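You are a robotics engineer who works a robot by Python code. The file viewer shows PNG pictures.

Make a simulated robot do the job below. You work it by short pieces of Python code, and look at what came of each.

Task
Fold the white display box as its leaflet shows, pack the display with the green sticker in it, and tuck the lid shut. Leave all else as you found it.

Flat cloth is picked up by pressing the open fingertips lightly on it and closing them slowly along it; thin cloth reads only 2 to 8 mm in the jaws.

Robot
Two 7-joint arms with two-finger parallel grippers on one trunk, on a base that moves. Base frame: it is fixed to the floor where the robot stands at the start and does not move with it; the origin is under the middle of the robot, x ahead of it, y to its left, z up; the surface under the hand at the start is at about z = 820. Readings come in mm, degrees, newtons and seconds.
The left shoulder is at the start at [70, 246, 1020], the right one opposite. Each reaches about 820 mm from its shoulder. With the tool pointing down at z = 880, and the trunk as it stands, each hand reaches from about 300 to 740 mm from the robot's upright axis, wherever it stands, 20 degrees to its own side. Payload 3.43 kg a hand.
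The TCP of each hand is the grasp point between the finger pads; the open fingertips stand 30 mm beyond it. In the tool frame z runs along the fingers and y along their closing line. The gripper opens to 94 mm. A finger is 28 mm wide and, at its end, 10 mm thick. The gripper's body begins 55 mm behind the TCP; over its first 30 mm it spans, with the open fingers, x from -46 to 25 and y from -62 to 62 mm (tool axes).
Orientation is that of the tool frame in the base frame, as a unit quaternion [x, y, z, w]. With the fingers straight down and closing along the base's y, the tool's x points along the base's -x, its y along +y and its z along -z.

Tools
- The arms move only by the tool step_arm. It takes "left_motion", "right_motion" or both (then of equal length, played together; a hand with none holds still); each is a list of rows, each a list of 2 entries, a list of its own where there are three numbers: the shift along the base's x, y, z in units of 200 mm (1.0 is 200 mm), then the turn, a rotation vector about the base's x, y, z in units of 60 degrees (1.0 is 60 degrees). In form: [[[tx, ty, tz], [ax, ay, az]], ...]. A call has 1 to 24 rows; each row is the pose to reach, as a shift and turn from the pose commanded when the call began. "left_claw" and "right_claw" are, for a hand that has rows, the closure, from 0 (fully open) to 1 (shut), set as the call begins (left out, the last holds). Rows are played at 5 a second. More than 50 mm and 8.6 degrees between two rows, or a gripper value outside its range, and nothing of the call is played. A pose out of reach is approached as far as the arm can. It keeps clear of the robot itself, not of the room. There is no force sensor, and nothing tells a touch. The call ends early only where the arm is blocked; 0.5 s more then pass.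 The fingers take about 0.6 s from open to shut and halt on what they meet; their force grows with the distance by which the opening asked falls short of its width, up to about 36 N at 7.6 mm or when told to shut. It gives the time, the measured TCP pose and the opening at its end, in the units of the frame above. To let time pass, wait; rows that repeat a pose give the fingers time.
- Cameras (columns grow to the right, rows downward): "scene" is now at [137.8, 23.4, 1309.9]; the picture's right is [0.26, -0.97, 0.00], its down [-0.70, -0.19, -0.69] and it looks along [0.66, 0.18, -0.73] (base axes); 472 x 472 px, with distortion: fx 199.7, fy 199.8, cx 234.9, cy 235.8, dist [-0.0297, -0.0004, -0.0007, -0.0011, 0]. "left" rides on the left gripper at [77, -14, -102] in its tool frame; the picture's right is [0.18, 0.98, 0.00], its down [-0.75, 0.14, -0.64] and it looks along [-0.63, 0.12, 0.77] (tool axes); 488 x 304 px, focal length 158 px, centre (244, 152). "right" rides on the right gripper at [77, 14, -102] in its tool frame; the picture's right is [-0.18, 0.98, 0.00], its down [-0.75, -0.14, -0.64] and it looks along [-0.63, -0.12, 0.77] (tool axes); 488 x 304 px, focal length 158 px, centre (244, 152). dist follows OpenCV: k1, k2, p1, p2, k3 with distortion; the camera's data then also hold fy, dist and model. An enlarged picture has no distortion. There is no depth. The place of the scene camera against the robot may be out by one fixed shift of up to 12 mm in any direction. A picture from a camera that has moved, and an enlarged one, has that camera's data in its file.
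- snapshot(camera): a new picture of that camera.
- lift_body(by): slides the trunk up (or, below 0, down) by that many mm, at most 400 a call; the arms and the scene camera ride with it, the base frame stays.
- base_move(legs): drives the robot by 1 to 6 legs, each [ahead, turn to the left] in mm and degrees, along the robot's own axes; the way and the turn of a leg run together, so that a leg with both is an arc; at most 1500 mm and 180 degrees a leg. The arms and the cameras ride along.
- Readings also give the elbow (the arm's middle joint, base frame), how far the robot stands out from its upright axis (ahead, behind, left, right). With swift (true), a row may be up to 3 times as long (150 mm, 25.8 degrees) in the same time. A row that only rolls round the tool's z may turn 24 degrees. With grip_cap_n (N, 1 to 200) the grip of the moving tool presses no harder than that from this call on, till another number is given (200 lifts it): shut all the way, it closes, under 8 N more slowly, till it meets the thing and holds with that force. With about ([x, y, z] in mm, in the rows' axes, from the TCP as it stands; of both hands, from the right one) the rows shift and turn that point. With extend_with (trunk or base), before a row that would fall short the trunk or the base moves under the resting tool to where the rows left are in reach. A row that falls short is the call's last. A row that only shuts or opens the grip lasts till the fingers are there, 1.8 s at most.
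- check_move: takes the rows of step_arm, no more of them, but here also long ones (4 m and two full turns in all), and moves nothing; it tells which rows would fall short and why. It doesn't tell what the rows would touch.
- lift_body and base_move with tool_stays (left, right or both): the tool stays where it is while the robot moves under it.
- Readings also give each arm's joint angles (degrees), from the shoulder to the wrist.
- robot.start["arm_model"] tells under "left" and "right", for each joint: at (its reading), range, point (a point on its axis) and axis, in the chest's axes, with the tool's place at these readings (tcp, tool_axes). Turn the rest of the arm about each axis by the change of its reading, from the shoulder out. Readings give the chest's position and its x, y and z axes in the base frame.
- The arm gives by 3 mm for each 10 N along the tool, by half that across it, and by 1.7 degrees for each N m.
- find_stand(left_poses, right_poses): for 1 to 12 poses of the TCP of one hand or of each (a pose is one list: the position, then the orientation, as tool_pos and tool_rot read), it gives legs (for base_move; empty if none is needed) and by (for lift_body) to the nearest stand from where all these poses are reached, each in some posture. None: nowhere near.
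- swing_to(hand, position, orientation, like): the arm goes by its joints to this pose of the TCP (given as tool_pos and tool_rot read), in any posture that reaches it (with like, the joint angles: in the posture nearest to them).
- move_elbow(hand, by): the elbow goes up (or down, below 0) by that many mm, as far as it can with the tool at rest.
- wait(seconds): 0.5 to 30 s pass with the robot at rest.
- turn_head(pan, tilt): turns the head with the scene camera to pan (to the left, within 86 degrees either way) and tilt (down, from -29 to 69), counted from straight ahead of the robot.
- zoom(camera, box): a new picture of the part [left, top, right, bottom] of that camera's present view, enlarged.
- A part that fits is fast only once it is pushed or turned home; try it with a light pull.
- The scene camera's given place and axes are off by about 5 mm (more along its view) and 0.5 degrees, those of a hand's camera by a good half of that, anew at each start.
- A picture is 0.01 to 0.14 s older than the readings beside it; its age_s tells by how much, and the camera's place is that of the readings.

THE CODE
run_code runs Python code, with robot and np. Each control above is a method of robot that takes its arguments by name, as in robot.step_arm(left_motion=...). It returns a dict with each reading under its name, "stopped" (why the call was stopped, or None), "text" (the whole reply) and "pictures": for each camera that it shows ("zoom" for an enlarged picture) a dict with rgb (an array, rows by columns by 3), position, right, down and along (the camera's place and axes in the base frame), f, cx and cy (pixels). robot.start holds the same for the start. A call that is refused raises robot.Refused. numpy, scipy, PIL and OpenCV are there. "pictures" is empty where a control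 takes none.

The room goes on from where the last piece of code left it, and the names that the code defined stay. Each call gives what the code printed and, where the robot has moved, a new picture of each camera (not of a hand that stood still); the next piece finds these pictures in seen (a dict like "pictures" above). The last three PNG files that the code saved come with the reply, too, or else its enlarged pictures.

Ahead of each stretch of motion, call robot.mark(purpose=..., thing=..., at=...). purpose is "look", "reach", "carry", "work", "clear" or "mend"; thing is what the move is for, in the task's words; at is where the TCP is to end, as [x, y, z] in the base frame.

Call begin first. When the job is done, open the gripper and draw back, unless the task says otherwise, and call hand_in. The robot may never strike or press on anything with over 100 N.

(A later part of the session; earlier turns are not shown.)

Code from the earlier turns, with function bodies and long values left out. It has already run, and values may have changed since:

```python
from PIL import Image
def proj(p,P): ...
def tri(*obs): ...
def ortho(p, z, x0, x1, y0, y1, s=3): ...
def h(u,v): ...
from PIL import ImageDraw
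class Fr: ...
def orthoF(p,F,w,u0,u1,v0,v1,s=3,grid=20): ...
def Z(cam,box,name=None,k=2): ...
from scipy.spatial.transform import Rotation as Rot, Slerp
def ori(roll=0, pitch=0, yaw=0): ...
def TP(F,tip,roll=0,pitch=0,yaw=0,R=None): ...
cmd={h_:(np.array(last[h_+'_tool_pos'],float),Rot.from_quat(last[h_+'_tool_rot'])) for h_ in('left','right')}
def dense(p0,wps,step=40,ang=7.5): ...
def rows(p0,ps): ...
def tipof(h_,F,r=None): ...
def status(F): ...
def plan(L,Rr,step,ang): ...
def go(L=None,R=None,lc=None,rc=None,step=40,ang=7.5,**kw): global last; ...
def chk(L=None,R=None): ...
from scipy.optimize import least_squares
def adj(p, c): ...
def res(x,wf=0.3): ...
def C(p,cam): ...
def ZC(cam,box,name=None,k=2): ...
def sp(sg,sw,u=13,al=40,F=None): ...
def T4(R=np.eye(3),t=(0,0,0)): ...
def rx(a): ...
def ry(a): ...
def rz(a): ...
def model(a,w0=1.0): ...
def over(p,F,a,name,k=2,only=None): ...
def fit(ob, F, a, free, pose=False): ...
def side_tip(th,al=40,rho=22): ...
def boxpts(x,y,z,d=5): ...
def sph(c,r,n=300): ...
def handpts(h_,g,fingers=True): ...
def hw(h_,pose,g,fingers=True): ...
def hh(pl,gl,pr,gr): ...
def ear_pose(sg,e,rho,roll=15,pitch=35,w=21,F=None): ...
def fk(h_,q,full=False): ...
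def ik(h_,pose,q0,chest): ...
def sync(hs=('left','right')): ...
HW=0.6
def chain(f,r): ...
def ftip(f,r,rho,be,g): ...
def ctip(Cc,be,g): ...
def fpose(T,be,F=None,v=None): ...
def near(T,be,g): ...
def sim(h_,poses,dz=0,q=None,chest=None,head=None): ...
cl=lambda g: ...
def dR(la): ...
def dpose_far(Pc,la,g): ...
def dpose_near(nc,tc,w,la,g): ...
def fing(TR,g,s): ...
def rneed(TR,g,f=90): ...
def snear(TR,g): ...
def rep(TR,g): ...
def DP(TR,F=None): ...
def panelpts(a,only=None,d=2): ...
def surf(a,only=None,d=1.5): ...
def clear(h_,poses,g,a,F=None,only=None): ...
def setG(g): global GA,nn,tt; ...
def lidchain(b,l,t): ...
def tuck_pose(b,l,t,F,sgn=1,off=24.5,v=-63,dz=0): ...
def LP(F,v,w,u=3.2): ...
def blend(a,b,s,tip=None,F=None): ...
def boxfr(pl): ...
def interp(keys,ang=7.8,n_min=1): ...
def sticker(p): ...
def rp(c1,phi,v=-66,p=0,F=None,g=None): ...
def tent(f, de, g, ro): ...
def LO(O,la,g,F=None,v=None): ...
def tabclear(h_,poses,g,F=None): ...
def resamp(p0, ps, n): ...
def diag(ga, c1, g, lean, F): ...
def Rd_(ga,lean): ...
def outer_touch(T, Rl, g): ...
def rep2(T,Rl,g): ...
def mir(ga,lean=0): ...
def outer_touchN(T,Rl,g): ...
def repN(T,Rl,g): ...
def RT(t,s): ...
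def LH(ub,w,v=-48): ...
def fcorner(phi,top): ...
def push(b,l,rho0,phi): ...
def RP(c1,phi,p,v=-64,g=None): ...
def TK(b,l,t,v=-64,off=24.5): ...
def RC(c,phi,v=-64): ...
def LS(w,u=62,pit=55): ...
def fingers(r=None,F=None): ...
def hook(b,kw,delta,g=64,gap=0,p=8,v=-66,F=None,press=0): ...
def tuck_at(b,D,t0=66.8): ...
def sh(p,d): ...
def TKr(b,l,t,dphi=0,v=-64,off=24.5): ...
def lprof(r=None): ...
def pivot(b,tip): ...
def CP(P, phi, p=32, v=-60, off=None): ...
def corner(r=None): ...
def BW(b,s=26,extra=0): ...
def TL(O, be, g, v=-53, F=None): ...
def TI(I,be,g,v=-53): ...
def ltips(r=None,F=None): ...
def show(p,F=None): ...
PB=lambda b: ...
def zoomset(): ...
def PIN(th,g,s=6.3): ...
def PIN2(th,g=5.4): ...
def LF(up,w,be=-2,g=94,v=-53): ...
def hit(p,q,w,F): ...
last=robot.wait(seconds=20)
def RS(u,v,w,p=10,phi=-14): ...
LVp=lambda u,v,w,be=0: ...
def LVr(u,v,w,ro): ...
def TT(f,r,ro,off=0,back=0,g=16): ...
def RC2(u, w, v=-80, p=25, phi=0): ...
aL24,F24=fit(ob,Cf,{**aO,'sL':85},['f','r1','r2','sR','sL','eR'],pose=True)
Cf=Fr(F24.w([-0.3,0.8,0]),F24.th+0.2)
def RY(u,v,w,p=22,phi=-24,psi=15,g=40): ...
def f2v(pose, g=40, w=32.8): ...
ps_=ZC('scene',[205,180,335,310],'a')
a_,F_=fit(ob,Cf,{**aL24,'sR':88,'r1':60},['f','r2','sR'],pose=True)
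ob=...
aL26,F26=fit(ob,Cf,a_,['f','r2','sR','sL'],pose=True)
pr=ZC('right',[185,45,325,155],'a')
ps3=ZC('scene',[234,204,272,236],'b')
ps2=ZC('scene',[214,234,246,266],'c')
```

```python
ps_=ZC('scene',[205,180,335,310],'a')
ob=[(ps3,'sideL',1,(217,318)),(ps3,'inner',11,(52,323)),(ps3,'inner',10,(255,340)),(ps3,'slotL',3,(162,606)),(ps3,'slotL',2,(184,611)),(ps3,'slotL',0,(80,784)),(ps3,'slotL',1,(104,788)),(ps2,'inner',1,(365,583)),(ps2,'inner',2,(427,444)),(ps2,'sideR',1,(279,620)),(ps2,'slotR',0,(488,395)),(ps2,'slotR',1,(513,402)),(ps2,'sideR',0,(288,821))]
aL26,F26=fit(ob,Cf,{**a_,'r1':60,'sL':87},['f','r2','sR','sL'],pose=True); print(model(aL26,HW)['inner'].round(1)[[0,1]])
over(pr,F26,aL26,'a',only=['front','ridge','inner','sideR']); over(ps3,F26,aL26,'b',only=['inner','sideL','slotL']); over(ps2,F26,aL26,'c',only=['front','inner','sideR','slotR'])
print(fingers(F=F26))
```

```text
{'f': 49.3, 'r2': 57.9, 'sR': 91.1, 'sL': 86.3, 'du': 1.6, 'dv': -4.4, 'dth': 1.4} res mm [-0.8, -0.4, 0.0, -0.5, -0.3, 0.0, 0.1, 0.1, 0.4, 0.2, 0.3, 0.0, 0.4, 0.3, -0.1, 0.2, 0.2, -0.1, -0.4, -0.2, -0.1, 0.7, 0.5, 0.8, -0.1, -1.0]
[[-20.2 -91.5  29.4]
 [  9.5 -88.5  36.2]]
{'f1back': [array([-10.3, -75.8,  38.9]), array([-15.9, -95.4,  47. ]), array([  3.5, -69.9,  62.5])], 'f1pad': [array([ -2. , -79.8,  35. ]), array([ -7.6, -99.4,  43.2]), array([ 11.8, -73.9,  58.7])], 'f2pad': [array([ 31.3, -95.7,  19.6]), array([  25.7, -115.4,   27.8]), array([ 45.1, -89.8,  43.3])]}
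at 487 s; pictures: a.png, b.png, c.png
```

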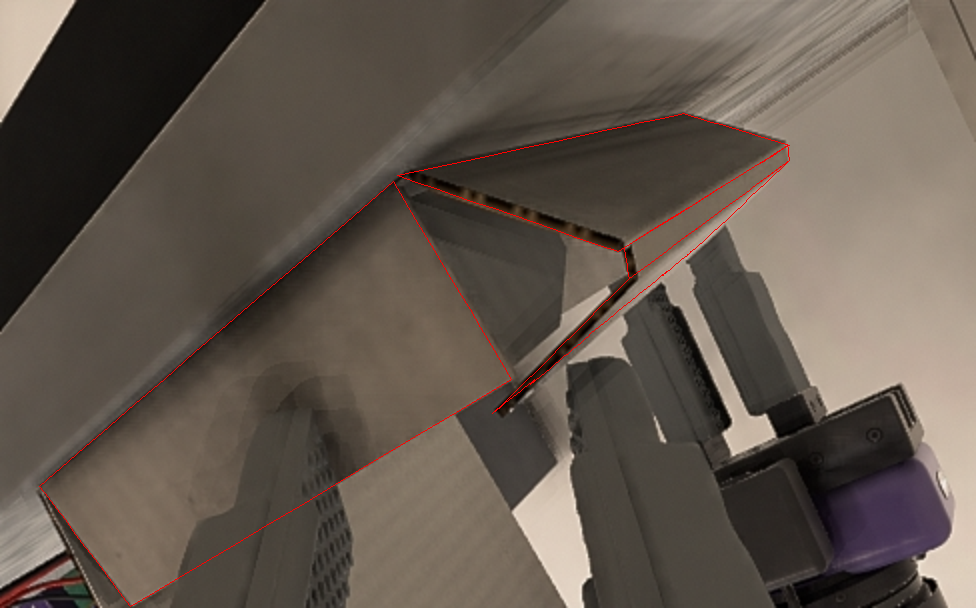

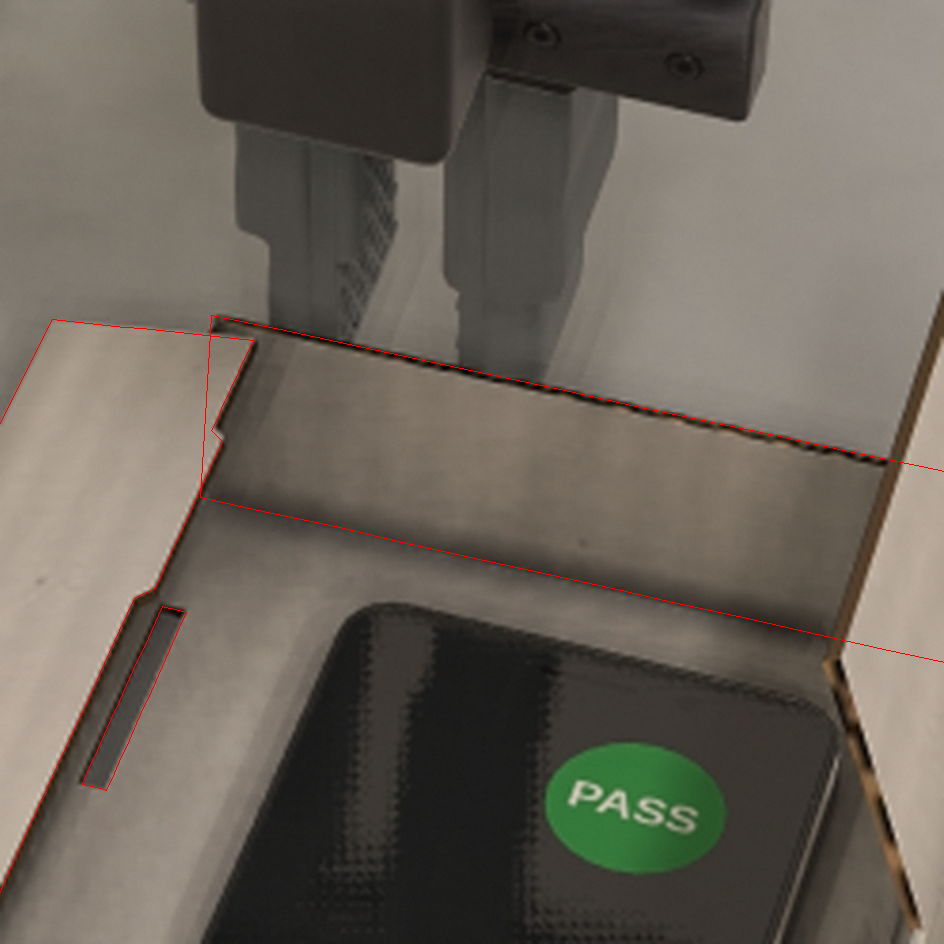

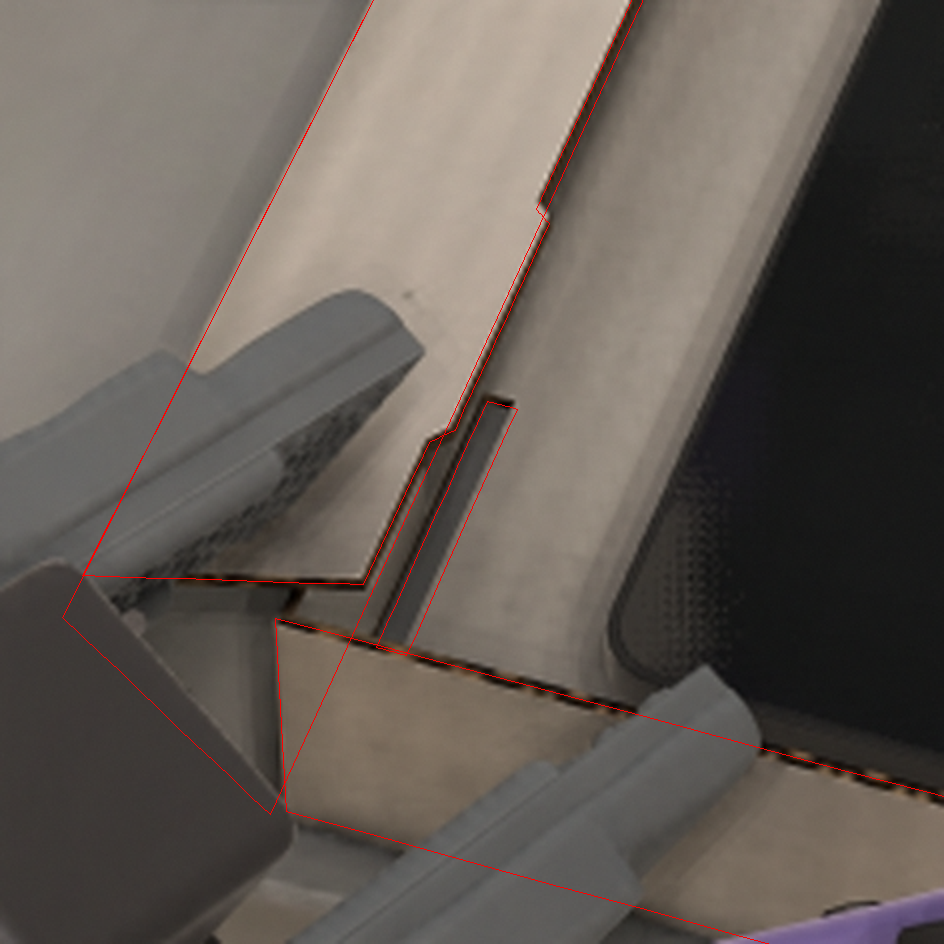

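```python
F0=F26; Cf=F26
L9=[TP(Cf,[25,127,28],R=rx(12)@ori(0,0,-90)),TP(Cf,[24,134,48],R=rx(11)@ori(0,2,-90))]
Cf=Fr(F26.w([0,10,0]),F26.th); VL=-50
for (u,v,w),k in zip([(14,108,62),(2,80,66),(-12,50,66),(-24,20,63),(-34,-10,57),(-40,-36,47)],np.arange(1,7)/6):
    L9.append(TP(Cf,[u,v,w],R=rx(11*(1-k))@ori(0,2+47*k,-90)))
Tb=TT(49.3,118,27,-1,13); print(Tb[1]); L9.append(Tb[0])
r0=cmd['right']
R9=[r0,r0,sh(r0,[0,2.5,0.3]),sh(r0,[0,5.5,0.3]),sh(r0,[0,8,0.3]),sh(r0,[0,10,0.2])]
ps,n=plan(L9,R9,48,8.55); print(n)
print(clear('left',ps['left'][:2],16,aL26,F0),clear('left',ps['left'][2:],16,aL26,Cf),[float(hh(p,16,q,40)) for p,q in zip(ps['left'],ps['right'])],hh(TT(49.3,118,27)[0],16,R9[-1],40))
robot.mark(purpose='mend',thing='white display box',at=L9[-1][0].round().tolist())
go(L=L9,R=R9,step=48,ang=8.55)
status(Cf)
pr=ZC('right',[185,45,325,155],'a');ps3=ZC('scene',[234,202,272,234],'b');ps2=ZC('scene',[214,232,246,264],'c')
```

```text
(array([-28.9,  28.1]), np.float64(50.6), np.float64(12.7), [np.float64(33.2), np.float64(33.7), np.float64(34.1)])
9
[16.0, 28.0] [23.0, 28.0, 29.0, 29.0, 30.0, 28.0, 7.0] [138.0, 154.0, 148.0, 131.0, 104.0, 74.0, 49.0, 34.0, 10.0] 6.0
left tip [-21.8 -52.5  33.1] err [ 1.4 -2.6 -0.7] [ 0.3  0.3 -0.1] w 15.7 q [72.0, 61.8, 108.8, 94.8, -27.8, -84.6, -134.5]
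right tip [ 23.6 -84.6  38.6] err [ 1.7 -3.7  2.7] [0.3 0.4 0.4] w 40.0 q [99.0, -20.6, 71.7, 85.1, -10.3, 140.6, -87.4]
t 489.0 chest [17.4, 11.0, 1019.5] stopped None
at 489 s; pictures: scene, right, left, a.png, b.png, c.png
```

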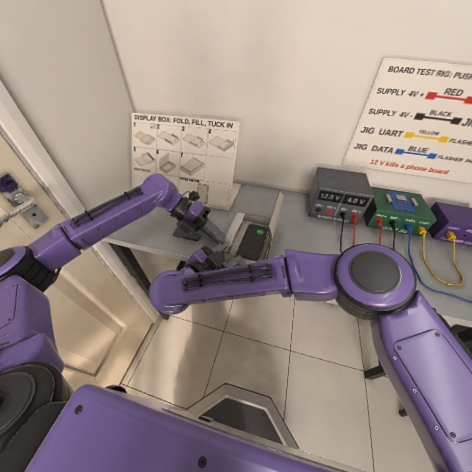

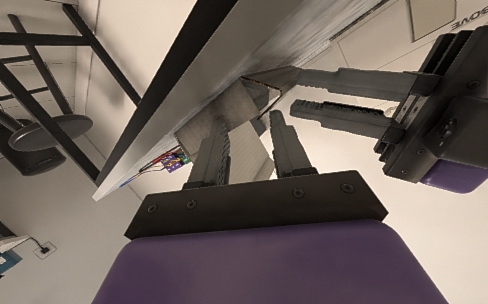

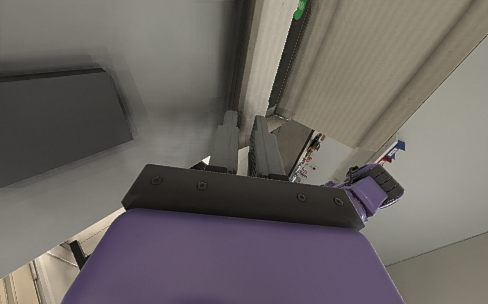

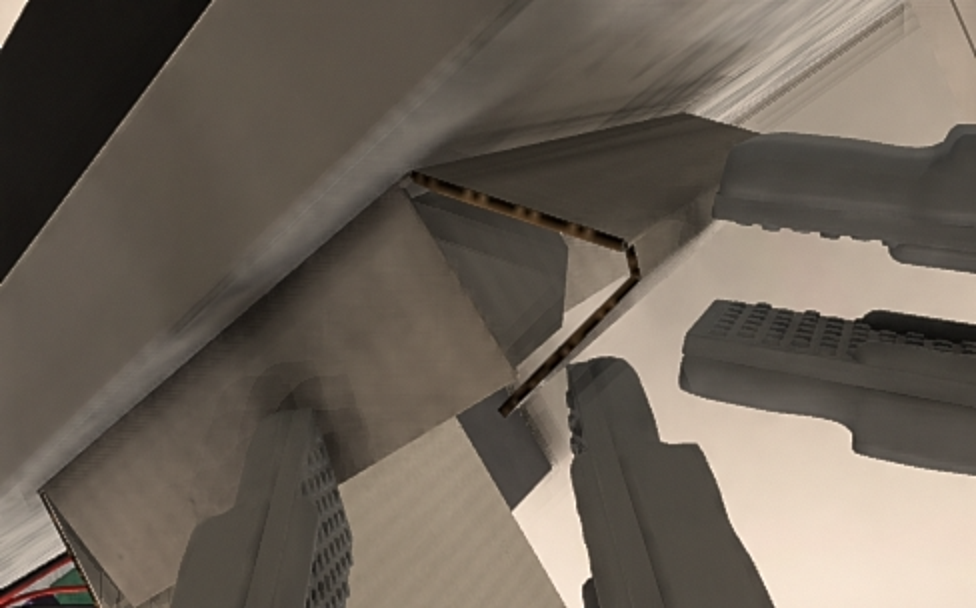

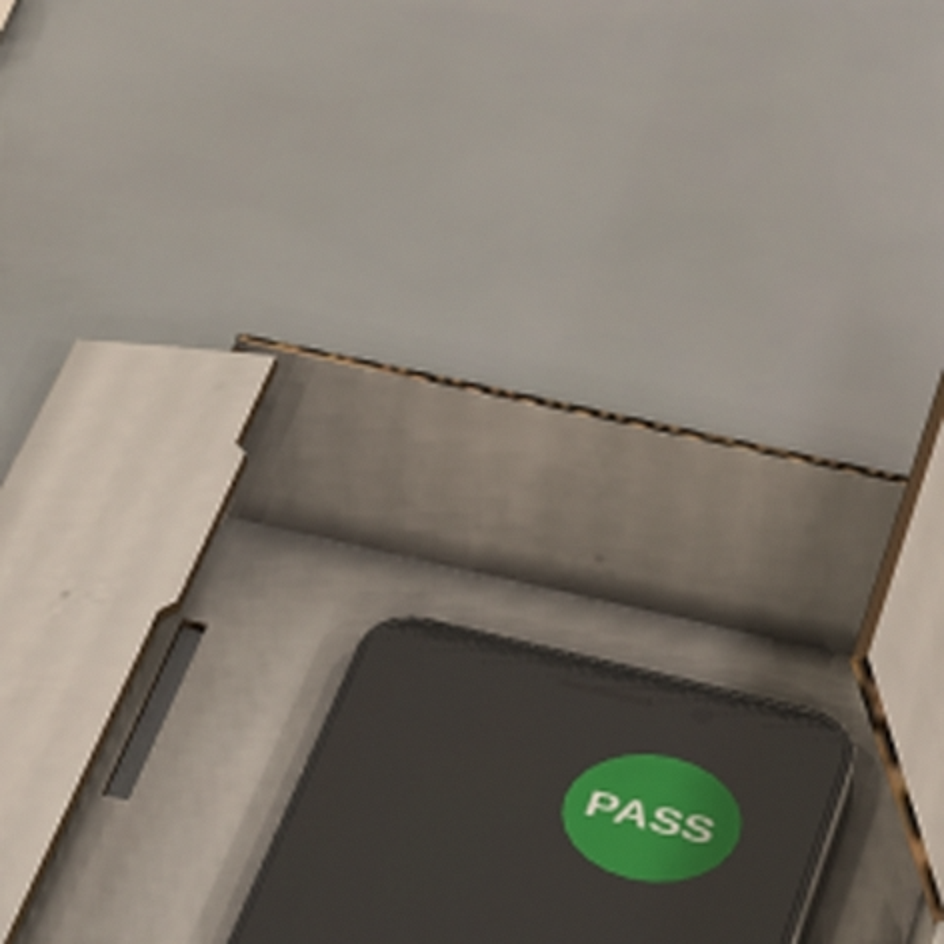

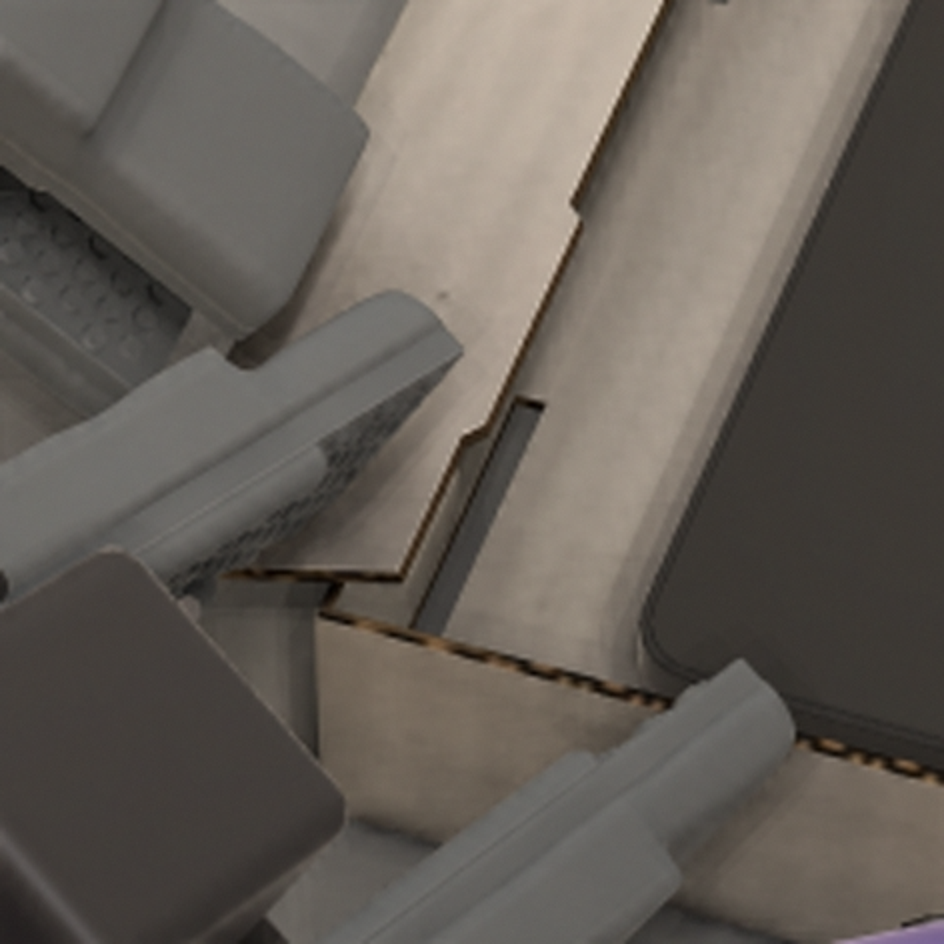

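```python
ob=[(ps3,'sideL',1,(240,336)),(ps3,'inner',11,(78,340)),(ps3,'inner',10,(276,358)),(ps3,'slotL',3,(184,621)),(ps3,'slotL',2,(207,626)),(ps3,'slotL',0,(104,795)),(ps3,'slotL',1,(127,800)),(ps2,'inner',1,(401,577)),(ps2,'inner',2,(463,440)),(ps2,'sideR',1,(318,613)),(ps2,'slotR',0,(520,397)),(ps2,'slotR',1,(545,403))]
aL27,F27=fit(ob,Cf,aL26,['f','r2','sR','sL'],pose=True); print(model(aL27,HW)['inner'].round(1)[[0,1]])
pl=ZC('left',[200,90,300,190],'b'); over(pl,F27,aL27,'b',only=['front','ridge','inner'])
def overf(p,name,h_='left'):
    im=Image.open(name+'.png'); d=ImageDraw.Draw(im); Rm=Rot.from_quat(last[h_+'_tool_rot']).as_matrix(); P0=np.array(last[h_+'_tool_pos']); g=last[h_+'_gripper_width']
    for s in(-1,1):
        W=np.array([P0+Rm@[x,s*g/2,z] for x,z in((14,10),(14,30),(-14,30),(-14,10))])
        d.line([tuple(x) for x in (proj(p,W)+.5)*2-.5],fill=(0,255,0))
    im.save(name+'.png')
overf(pl,'b'); over(pr,F27,aL27,'a',only=['front','ridge','inner']); overf(pr,'a'); over(ps2,F27,aL27,'c',only=['front','ridge','inner','slotR']); overf(ps2,'c')
print(ltips(F=F27))
```

```text
{'f': 49.3, 'r2': 58.4, 'sR': 90.7, 'sL': 86.3, 'du': -0.1, 'dv': 1.2, 'dth': -0.1} res mm [-0.9, -0.4, -0.1, -0.4, -0.0, 0.1, 0.2, -0.1, 0.3, -0.0, 0.4, -0.1, 0.6, -0.0, -0.1, 0.0, 0.1, -0.1, -0.6, -0.3, -0.1, 0.5, 0.3, 0.7]
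[[-20.2 -91.5  29.4]
 [  9.6 -88.5  35.9]]
[array([-26.7, -53.8,  27.1]), array([-16.7, -53.8,  39.2])]
at 489 s; pictures: b.png, a.png, c.png
```

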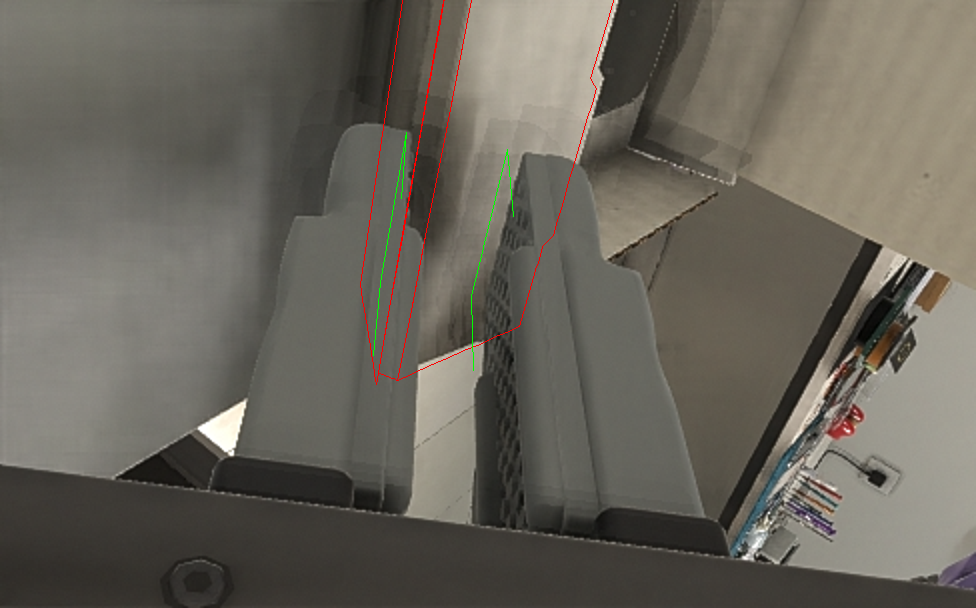

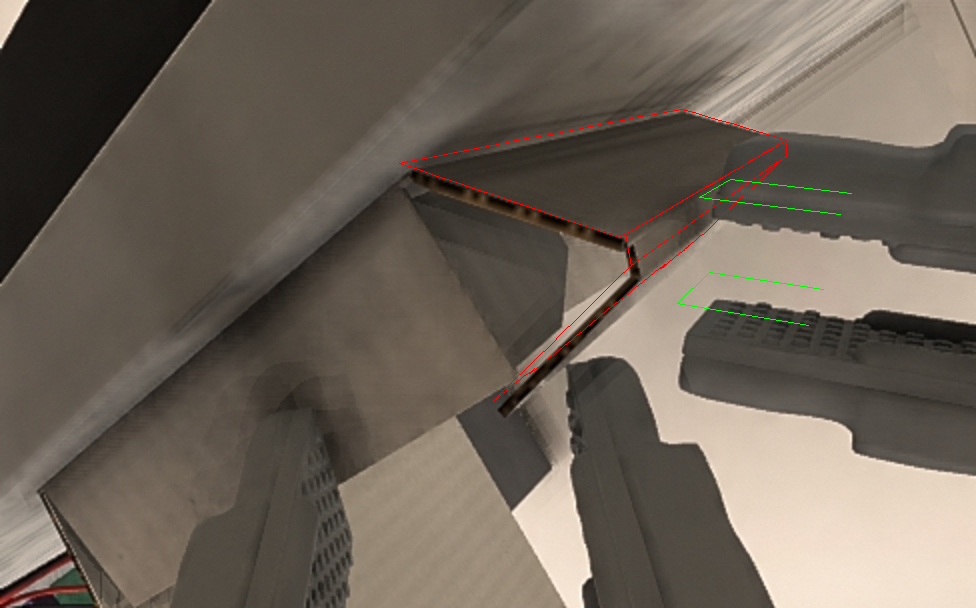

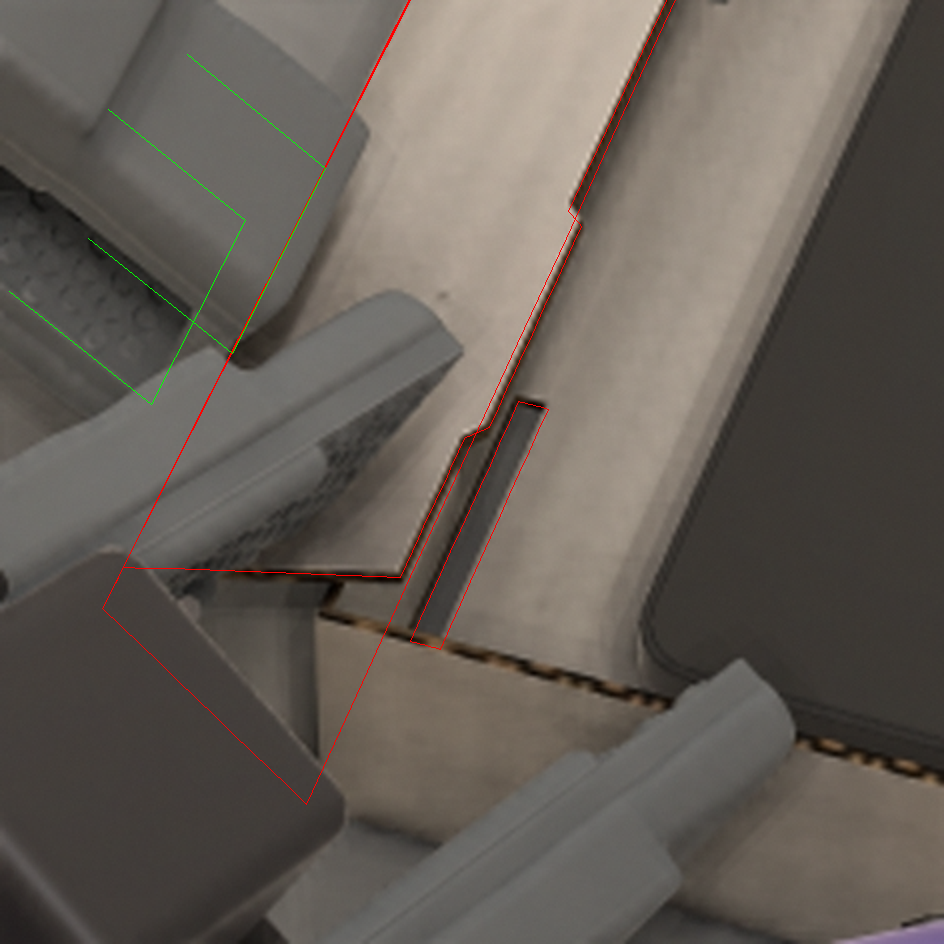

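```python
Cf=F27; VL=-50
go(L=[TT(49.3,118,27,-0.5,6)[0],TT(49.3,118,27,-0.3,1.5)[0]])
status(Cf); print(ltips())
pr=ZC('right',[235,55,325,135],'a');pl=ZC('left',[200,90,300,190],'b');ps2=ZC('scene',[214,232,246,264],'c')
```

```text
left tip [-15.4 -53.5  28.8] err [-1.5 -3.7  1.7] [0.3 0.2 0. ] w 15.7 q [71.7, 60.9, 108.4, 94.7, -28.8, -83.4, -134.8]
right tip [ 24.  -85.7  38.4] err [ 1.9 -3.6  2.5] [0.3 0.4 0.4] w 40.0 q [99.0, -20.6, 71.7, 85.1, -10.2, 140.6, -87.4]
t 489.7 chest [17.2, 11.1, 1019.5] stopped None
[array([-20.4, -53.5,  22.7]), array([-10.4, -53.6,  34.8])]
at 490 s; pictures: scene, left, a.png, b.png, c.png
```

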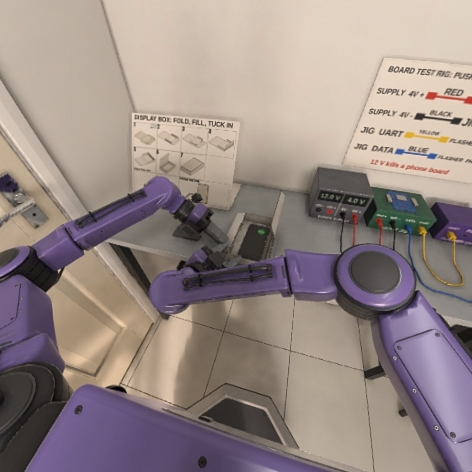

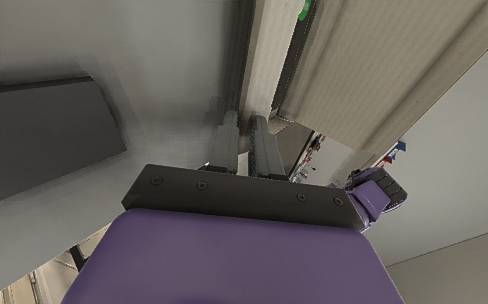

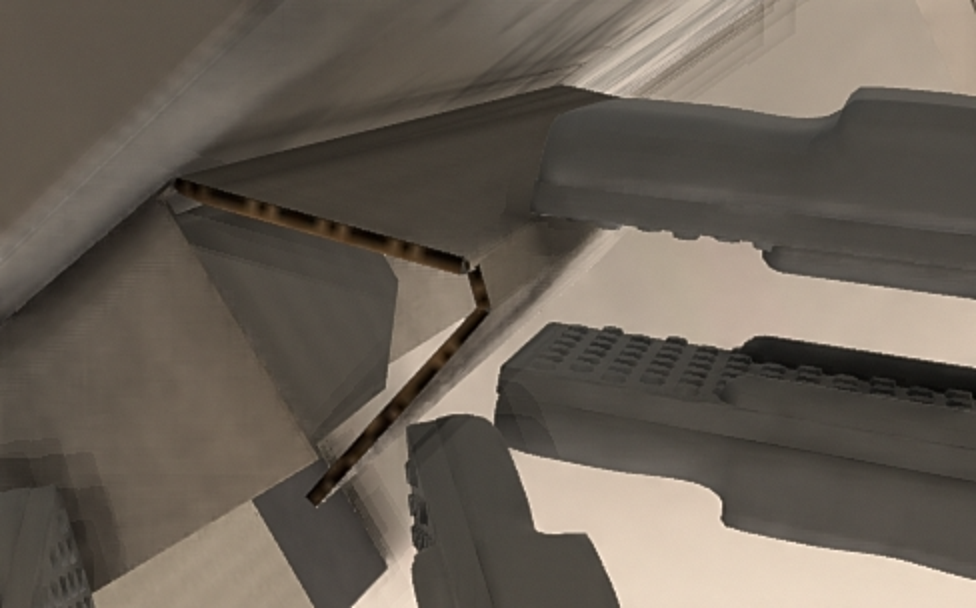

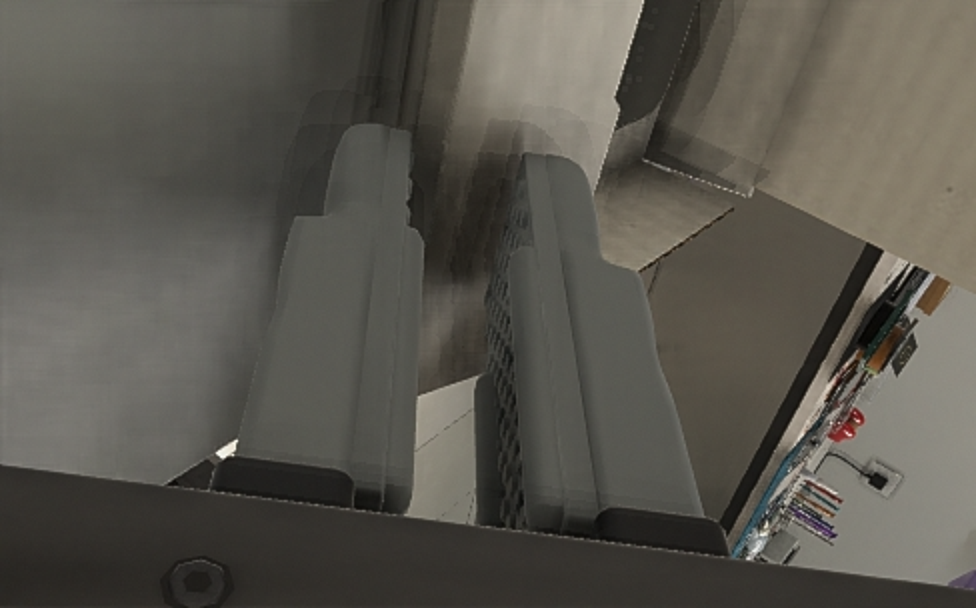

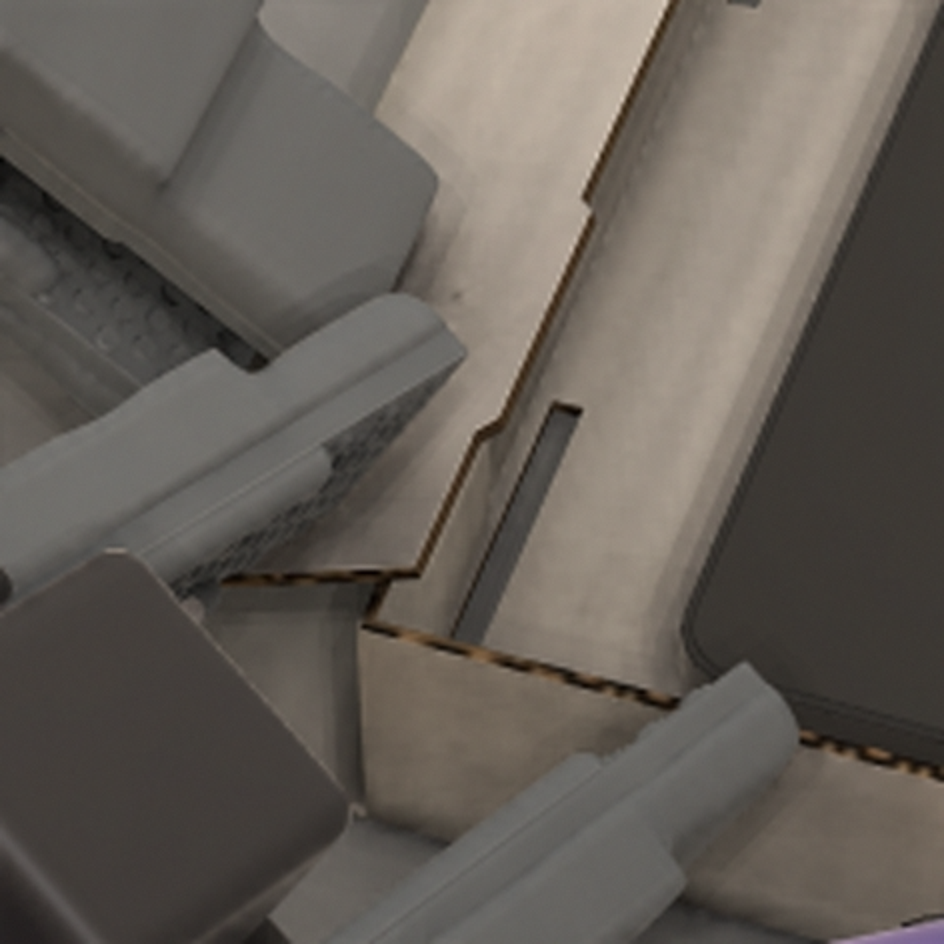

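```python
ps3=ZC('scene',[234,202,272,234],'a'); pr2=ZC('right',[185,45,325,155],'b')
pl2=ZC('left',[215,0,335,110],'c')
```

```text
at 490 s; pictures: a.png, b.png, c.png
```

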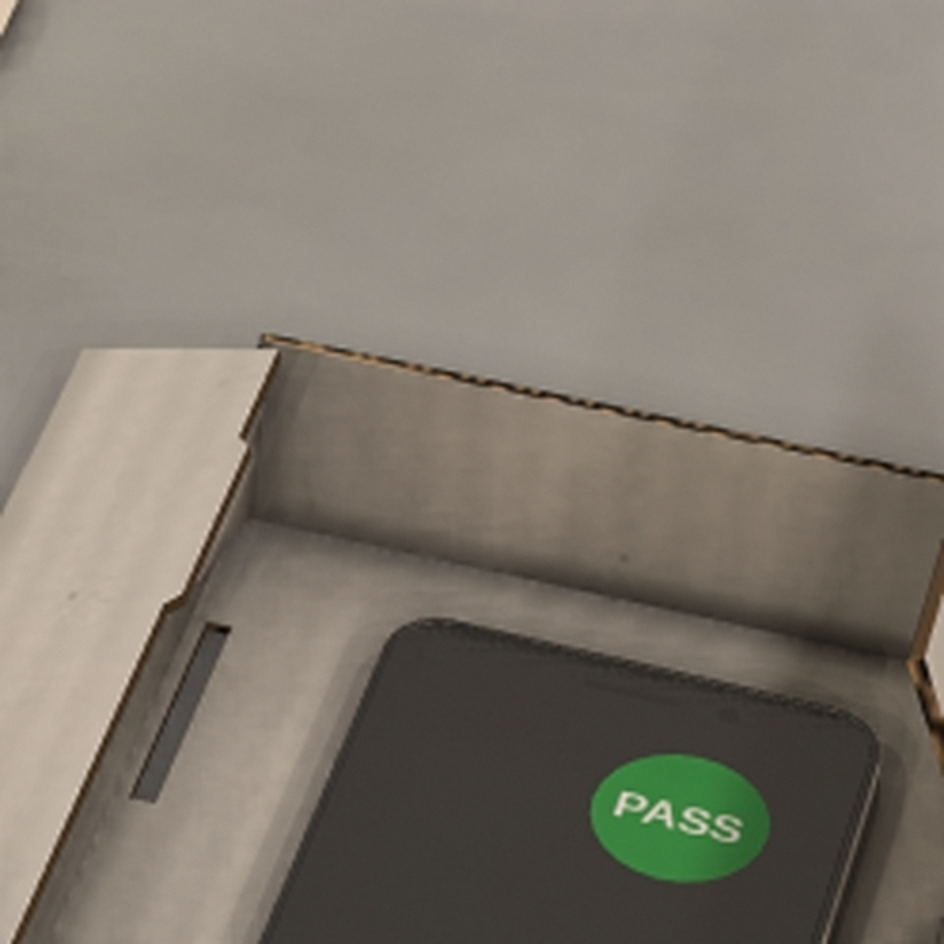

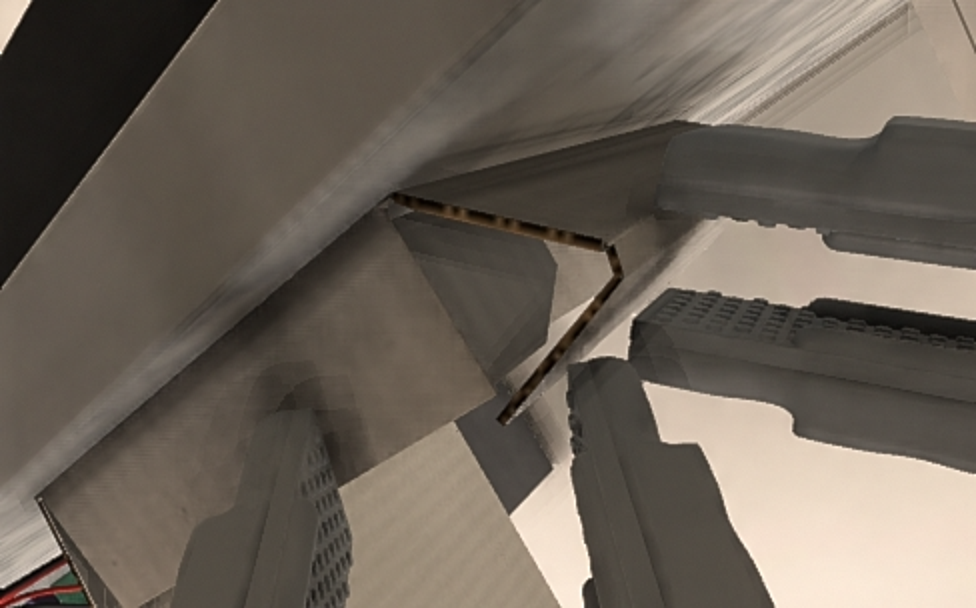

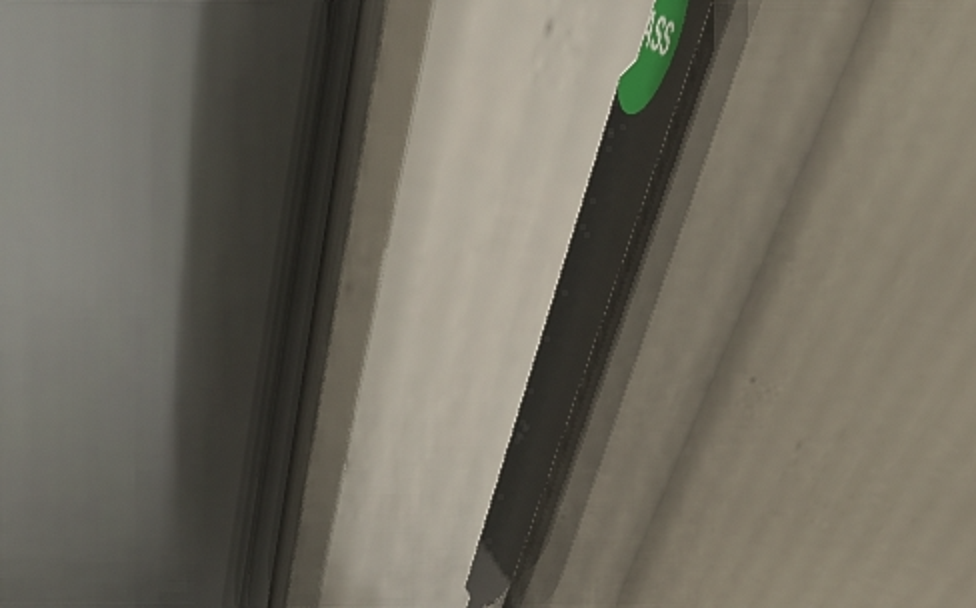

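```python
ob=[(ps3,'sideL',1,(265,335)),(ps3,'inner',11,(83,348)),(ps3,'inner',10,(278,350)),(ps3,'slotL',3,(208,622)),(ps3,'slotL',2,(232,627)),(ps3,'slotL',0,(130,798)),(ps3,'slotL',1,(154,802)),(ps2,'inner',1,(418,573)),(ps2,'inner',2,(477,436)),(ps2,'sideR',1,(362,625)),(ps2,'slotR',0,(556,402)),(ps2,'slotR',1,(583,409)),(ps2,'front',0,(355,812))]
aL28,F28=fit(ob,Cf,aL27,['f','r2','sR','sL'],pose=True); print(model(aL28,HW)['inner'].round(1)[[0,1]])
# right camera on its own, with a free camera shift, so the left fingertips can be placed against the box
obr=[('front',0,(392,196)),('front',1,(607,245)),('inner',0,(619,275)),('inner',1,(501,421)),('sideR',1,(497,394)),('back',0,(39,498)),('sideR',2,(137,607)),('front',3,(680,121))]
def camfit(p,ob,F,a,free):
    def mk(x):
        q=dict(p); q['position']=np.array(p['position'])+F.R@x[-3:]; return q,{**a,**dict(zip(free,x))}
    def rs(x):
        q,aa=mk(x); P=model(aa,HW)
        return np.concatenate([(proj(q,F.w(P[n][i]))[0]-h(*u))*np.linalg.norm(F.w(P[n][i])-q['position'])/q['f'] for n,i,u in ob])
    s=least_squares(rs,[a[k] for k in free]+[0,0,0]); print(dict(zip(free+['cu','cv','cw'],s.x.round(1).tolist())),s.fun.round(1).tolist()); return mk(s.x)
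q,a_=camfit(pr2,obr,F28,aL28,['f','r1','r2'])
def atv(p,qq,v,F):
    x,y=h(*qq); d=np.array(p['along'])+(x-p['cx'])/p['f']*np.array(p['right'])+(y-p['cy'])/p['f']*np.array(p['down'])
    o=F.l(np.array(p['position'])); d=F.R.T@d; return (o+d*(v-o[1])/d[1]).round(1)
print(ltips(F=F28)); vv=ltips(F=F28)[0][1]
print('outer near',atv(q,(659,207),vv-13,F28),'inner near',atv(q,(634,318),vv-13,F28),'inner far',atv(q,(672,290),vv+13,F28))
print(model(a_,HW)['front'].round(1)[1],model(a_,HW)['inner'].round(1)[[0,1]],fingers(F=F28)['f1pad'][0])
over(q,F28,a_,'a',only=['front','ridge','inner','sideR']); overf(q,'a')
over(pl,F28,a_,'b',only=['front','ridge','inner']); overf(pl,'b')
```

```text
{'f': 44.0, 'r2': 58.6, 'sR': 89.4, 'sL': 85.1, 'du': 3.6, 'dv': 0.5, 'dth': 0.6} res mm [-1.0, -0.5, -0.2, -0.2, -0.1, 0.2, 0.2, 0.0, 0.2, 0.1, 0.5, -0.2, 0.6, 0.0, -0.0, -0.1, 0.2, -0.3, -0.6, -0.3, 0.1, 0.5, 0.4, 0.5, -0.4, -0.0]
[[-22.8 -91.5  27.4]
 [  6.4 -88.5  36.5]]
{'f': 43.7, 'r1': 69.1, 'r2': 48.2, 'cu': -0.1, 'cv': -1.2, 'cw': -2.3} [-0.1, 0.1, 0.3, 0.3, -0.0, -0.2, 0.0, -0.0, 0.4, 0.0, 0.9, -1.1, -1.3, 0.8, -0.1, 0.2]
[array([-24.6, -53.7,  22.7]), array([-14.6, -53.9,  34.8])]
outer near [-24.6 -66.7  22.1] inner near [-12.9 -66.7  34.9] inner far [-13.  -40.7  35.7]
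[-23.9 -94.5  23.4] [[-22.3 -91.5  27.1]
 [  6.5 -88.5  37. ]] [ -4.  -81.2  34.2]
at 490 s; pictures: a.png, b.png
```

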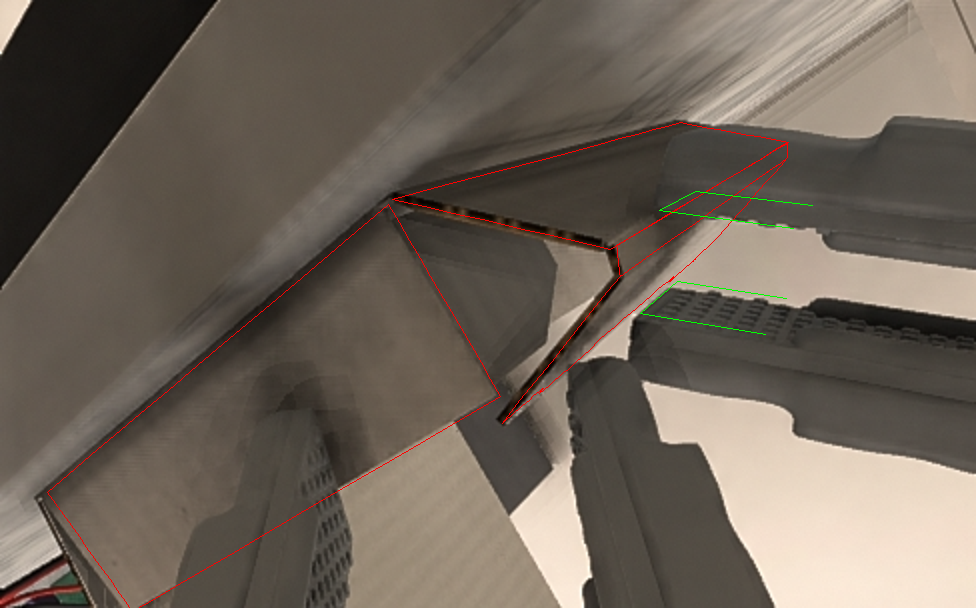

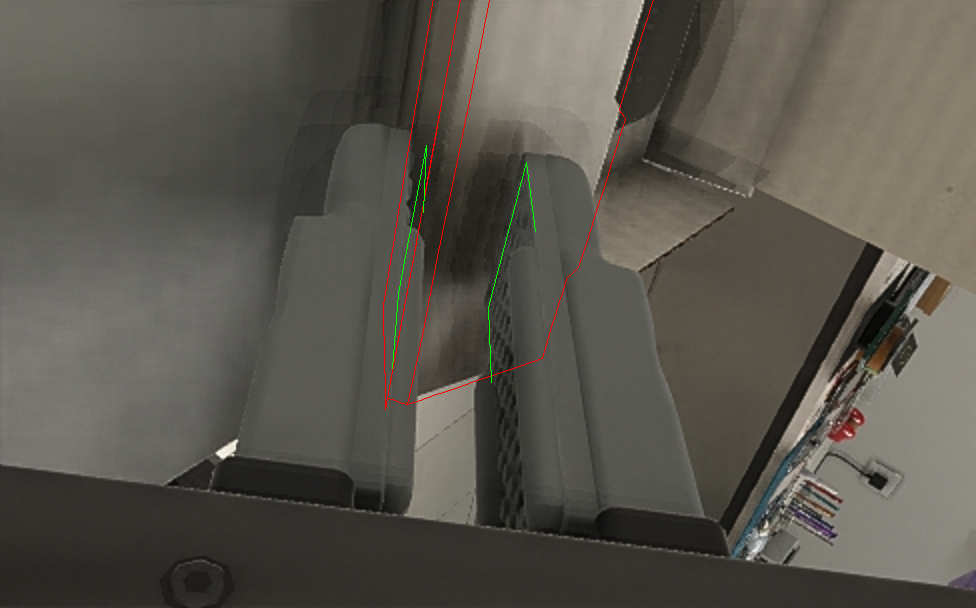

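```python
Cf=F28; LOFF=np.array([0.4,-1.1]); VL=-51
TLv=lambda O,be:TL(O,be,15.7,VL)
go(L=[TLv([-27,19.5],57),TLv([-23,17.8],62),TLv([-20.6,18.4],61),TLv([-20.3,18.6],55)])
status(Cf); print(ltips())
pr2=ZC('right',[185,45,325,155],'a');ps3=ZC('scene',[234,202,272,234],'b');ps2=ZC('scene',[214,232,246,264],'c')
```

```text
left tip [-16.1 -54.4  24.1] err [-0.7 -3.4  0.2] [ 0.2  0.  -0. ] w 16.4 q [68.0, 61.7, 110.3, 94.5, -26.0, -80.9, -138.9]
right tip [ 18.  -86.7  37.2] err [ 0.2 -3.9  1.4] [0.2 0.2 0.1] w 40.2 q [99.2, -20.5, 71.8, 85.2, -10.1, 140.7, -87.6]
t 491.4 chest [18.3, 10.6, 1018.2] stopped None
[array([-20.8, -54.3,  17.4]), array([-11.4, -54.4,  30.8])]
at 491 s; pictures: scene, left, a.png, b.png, c.png
```

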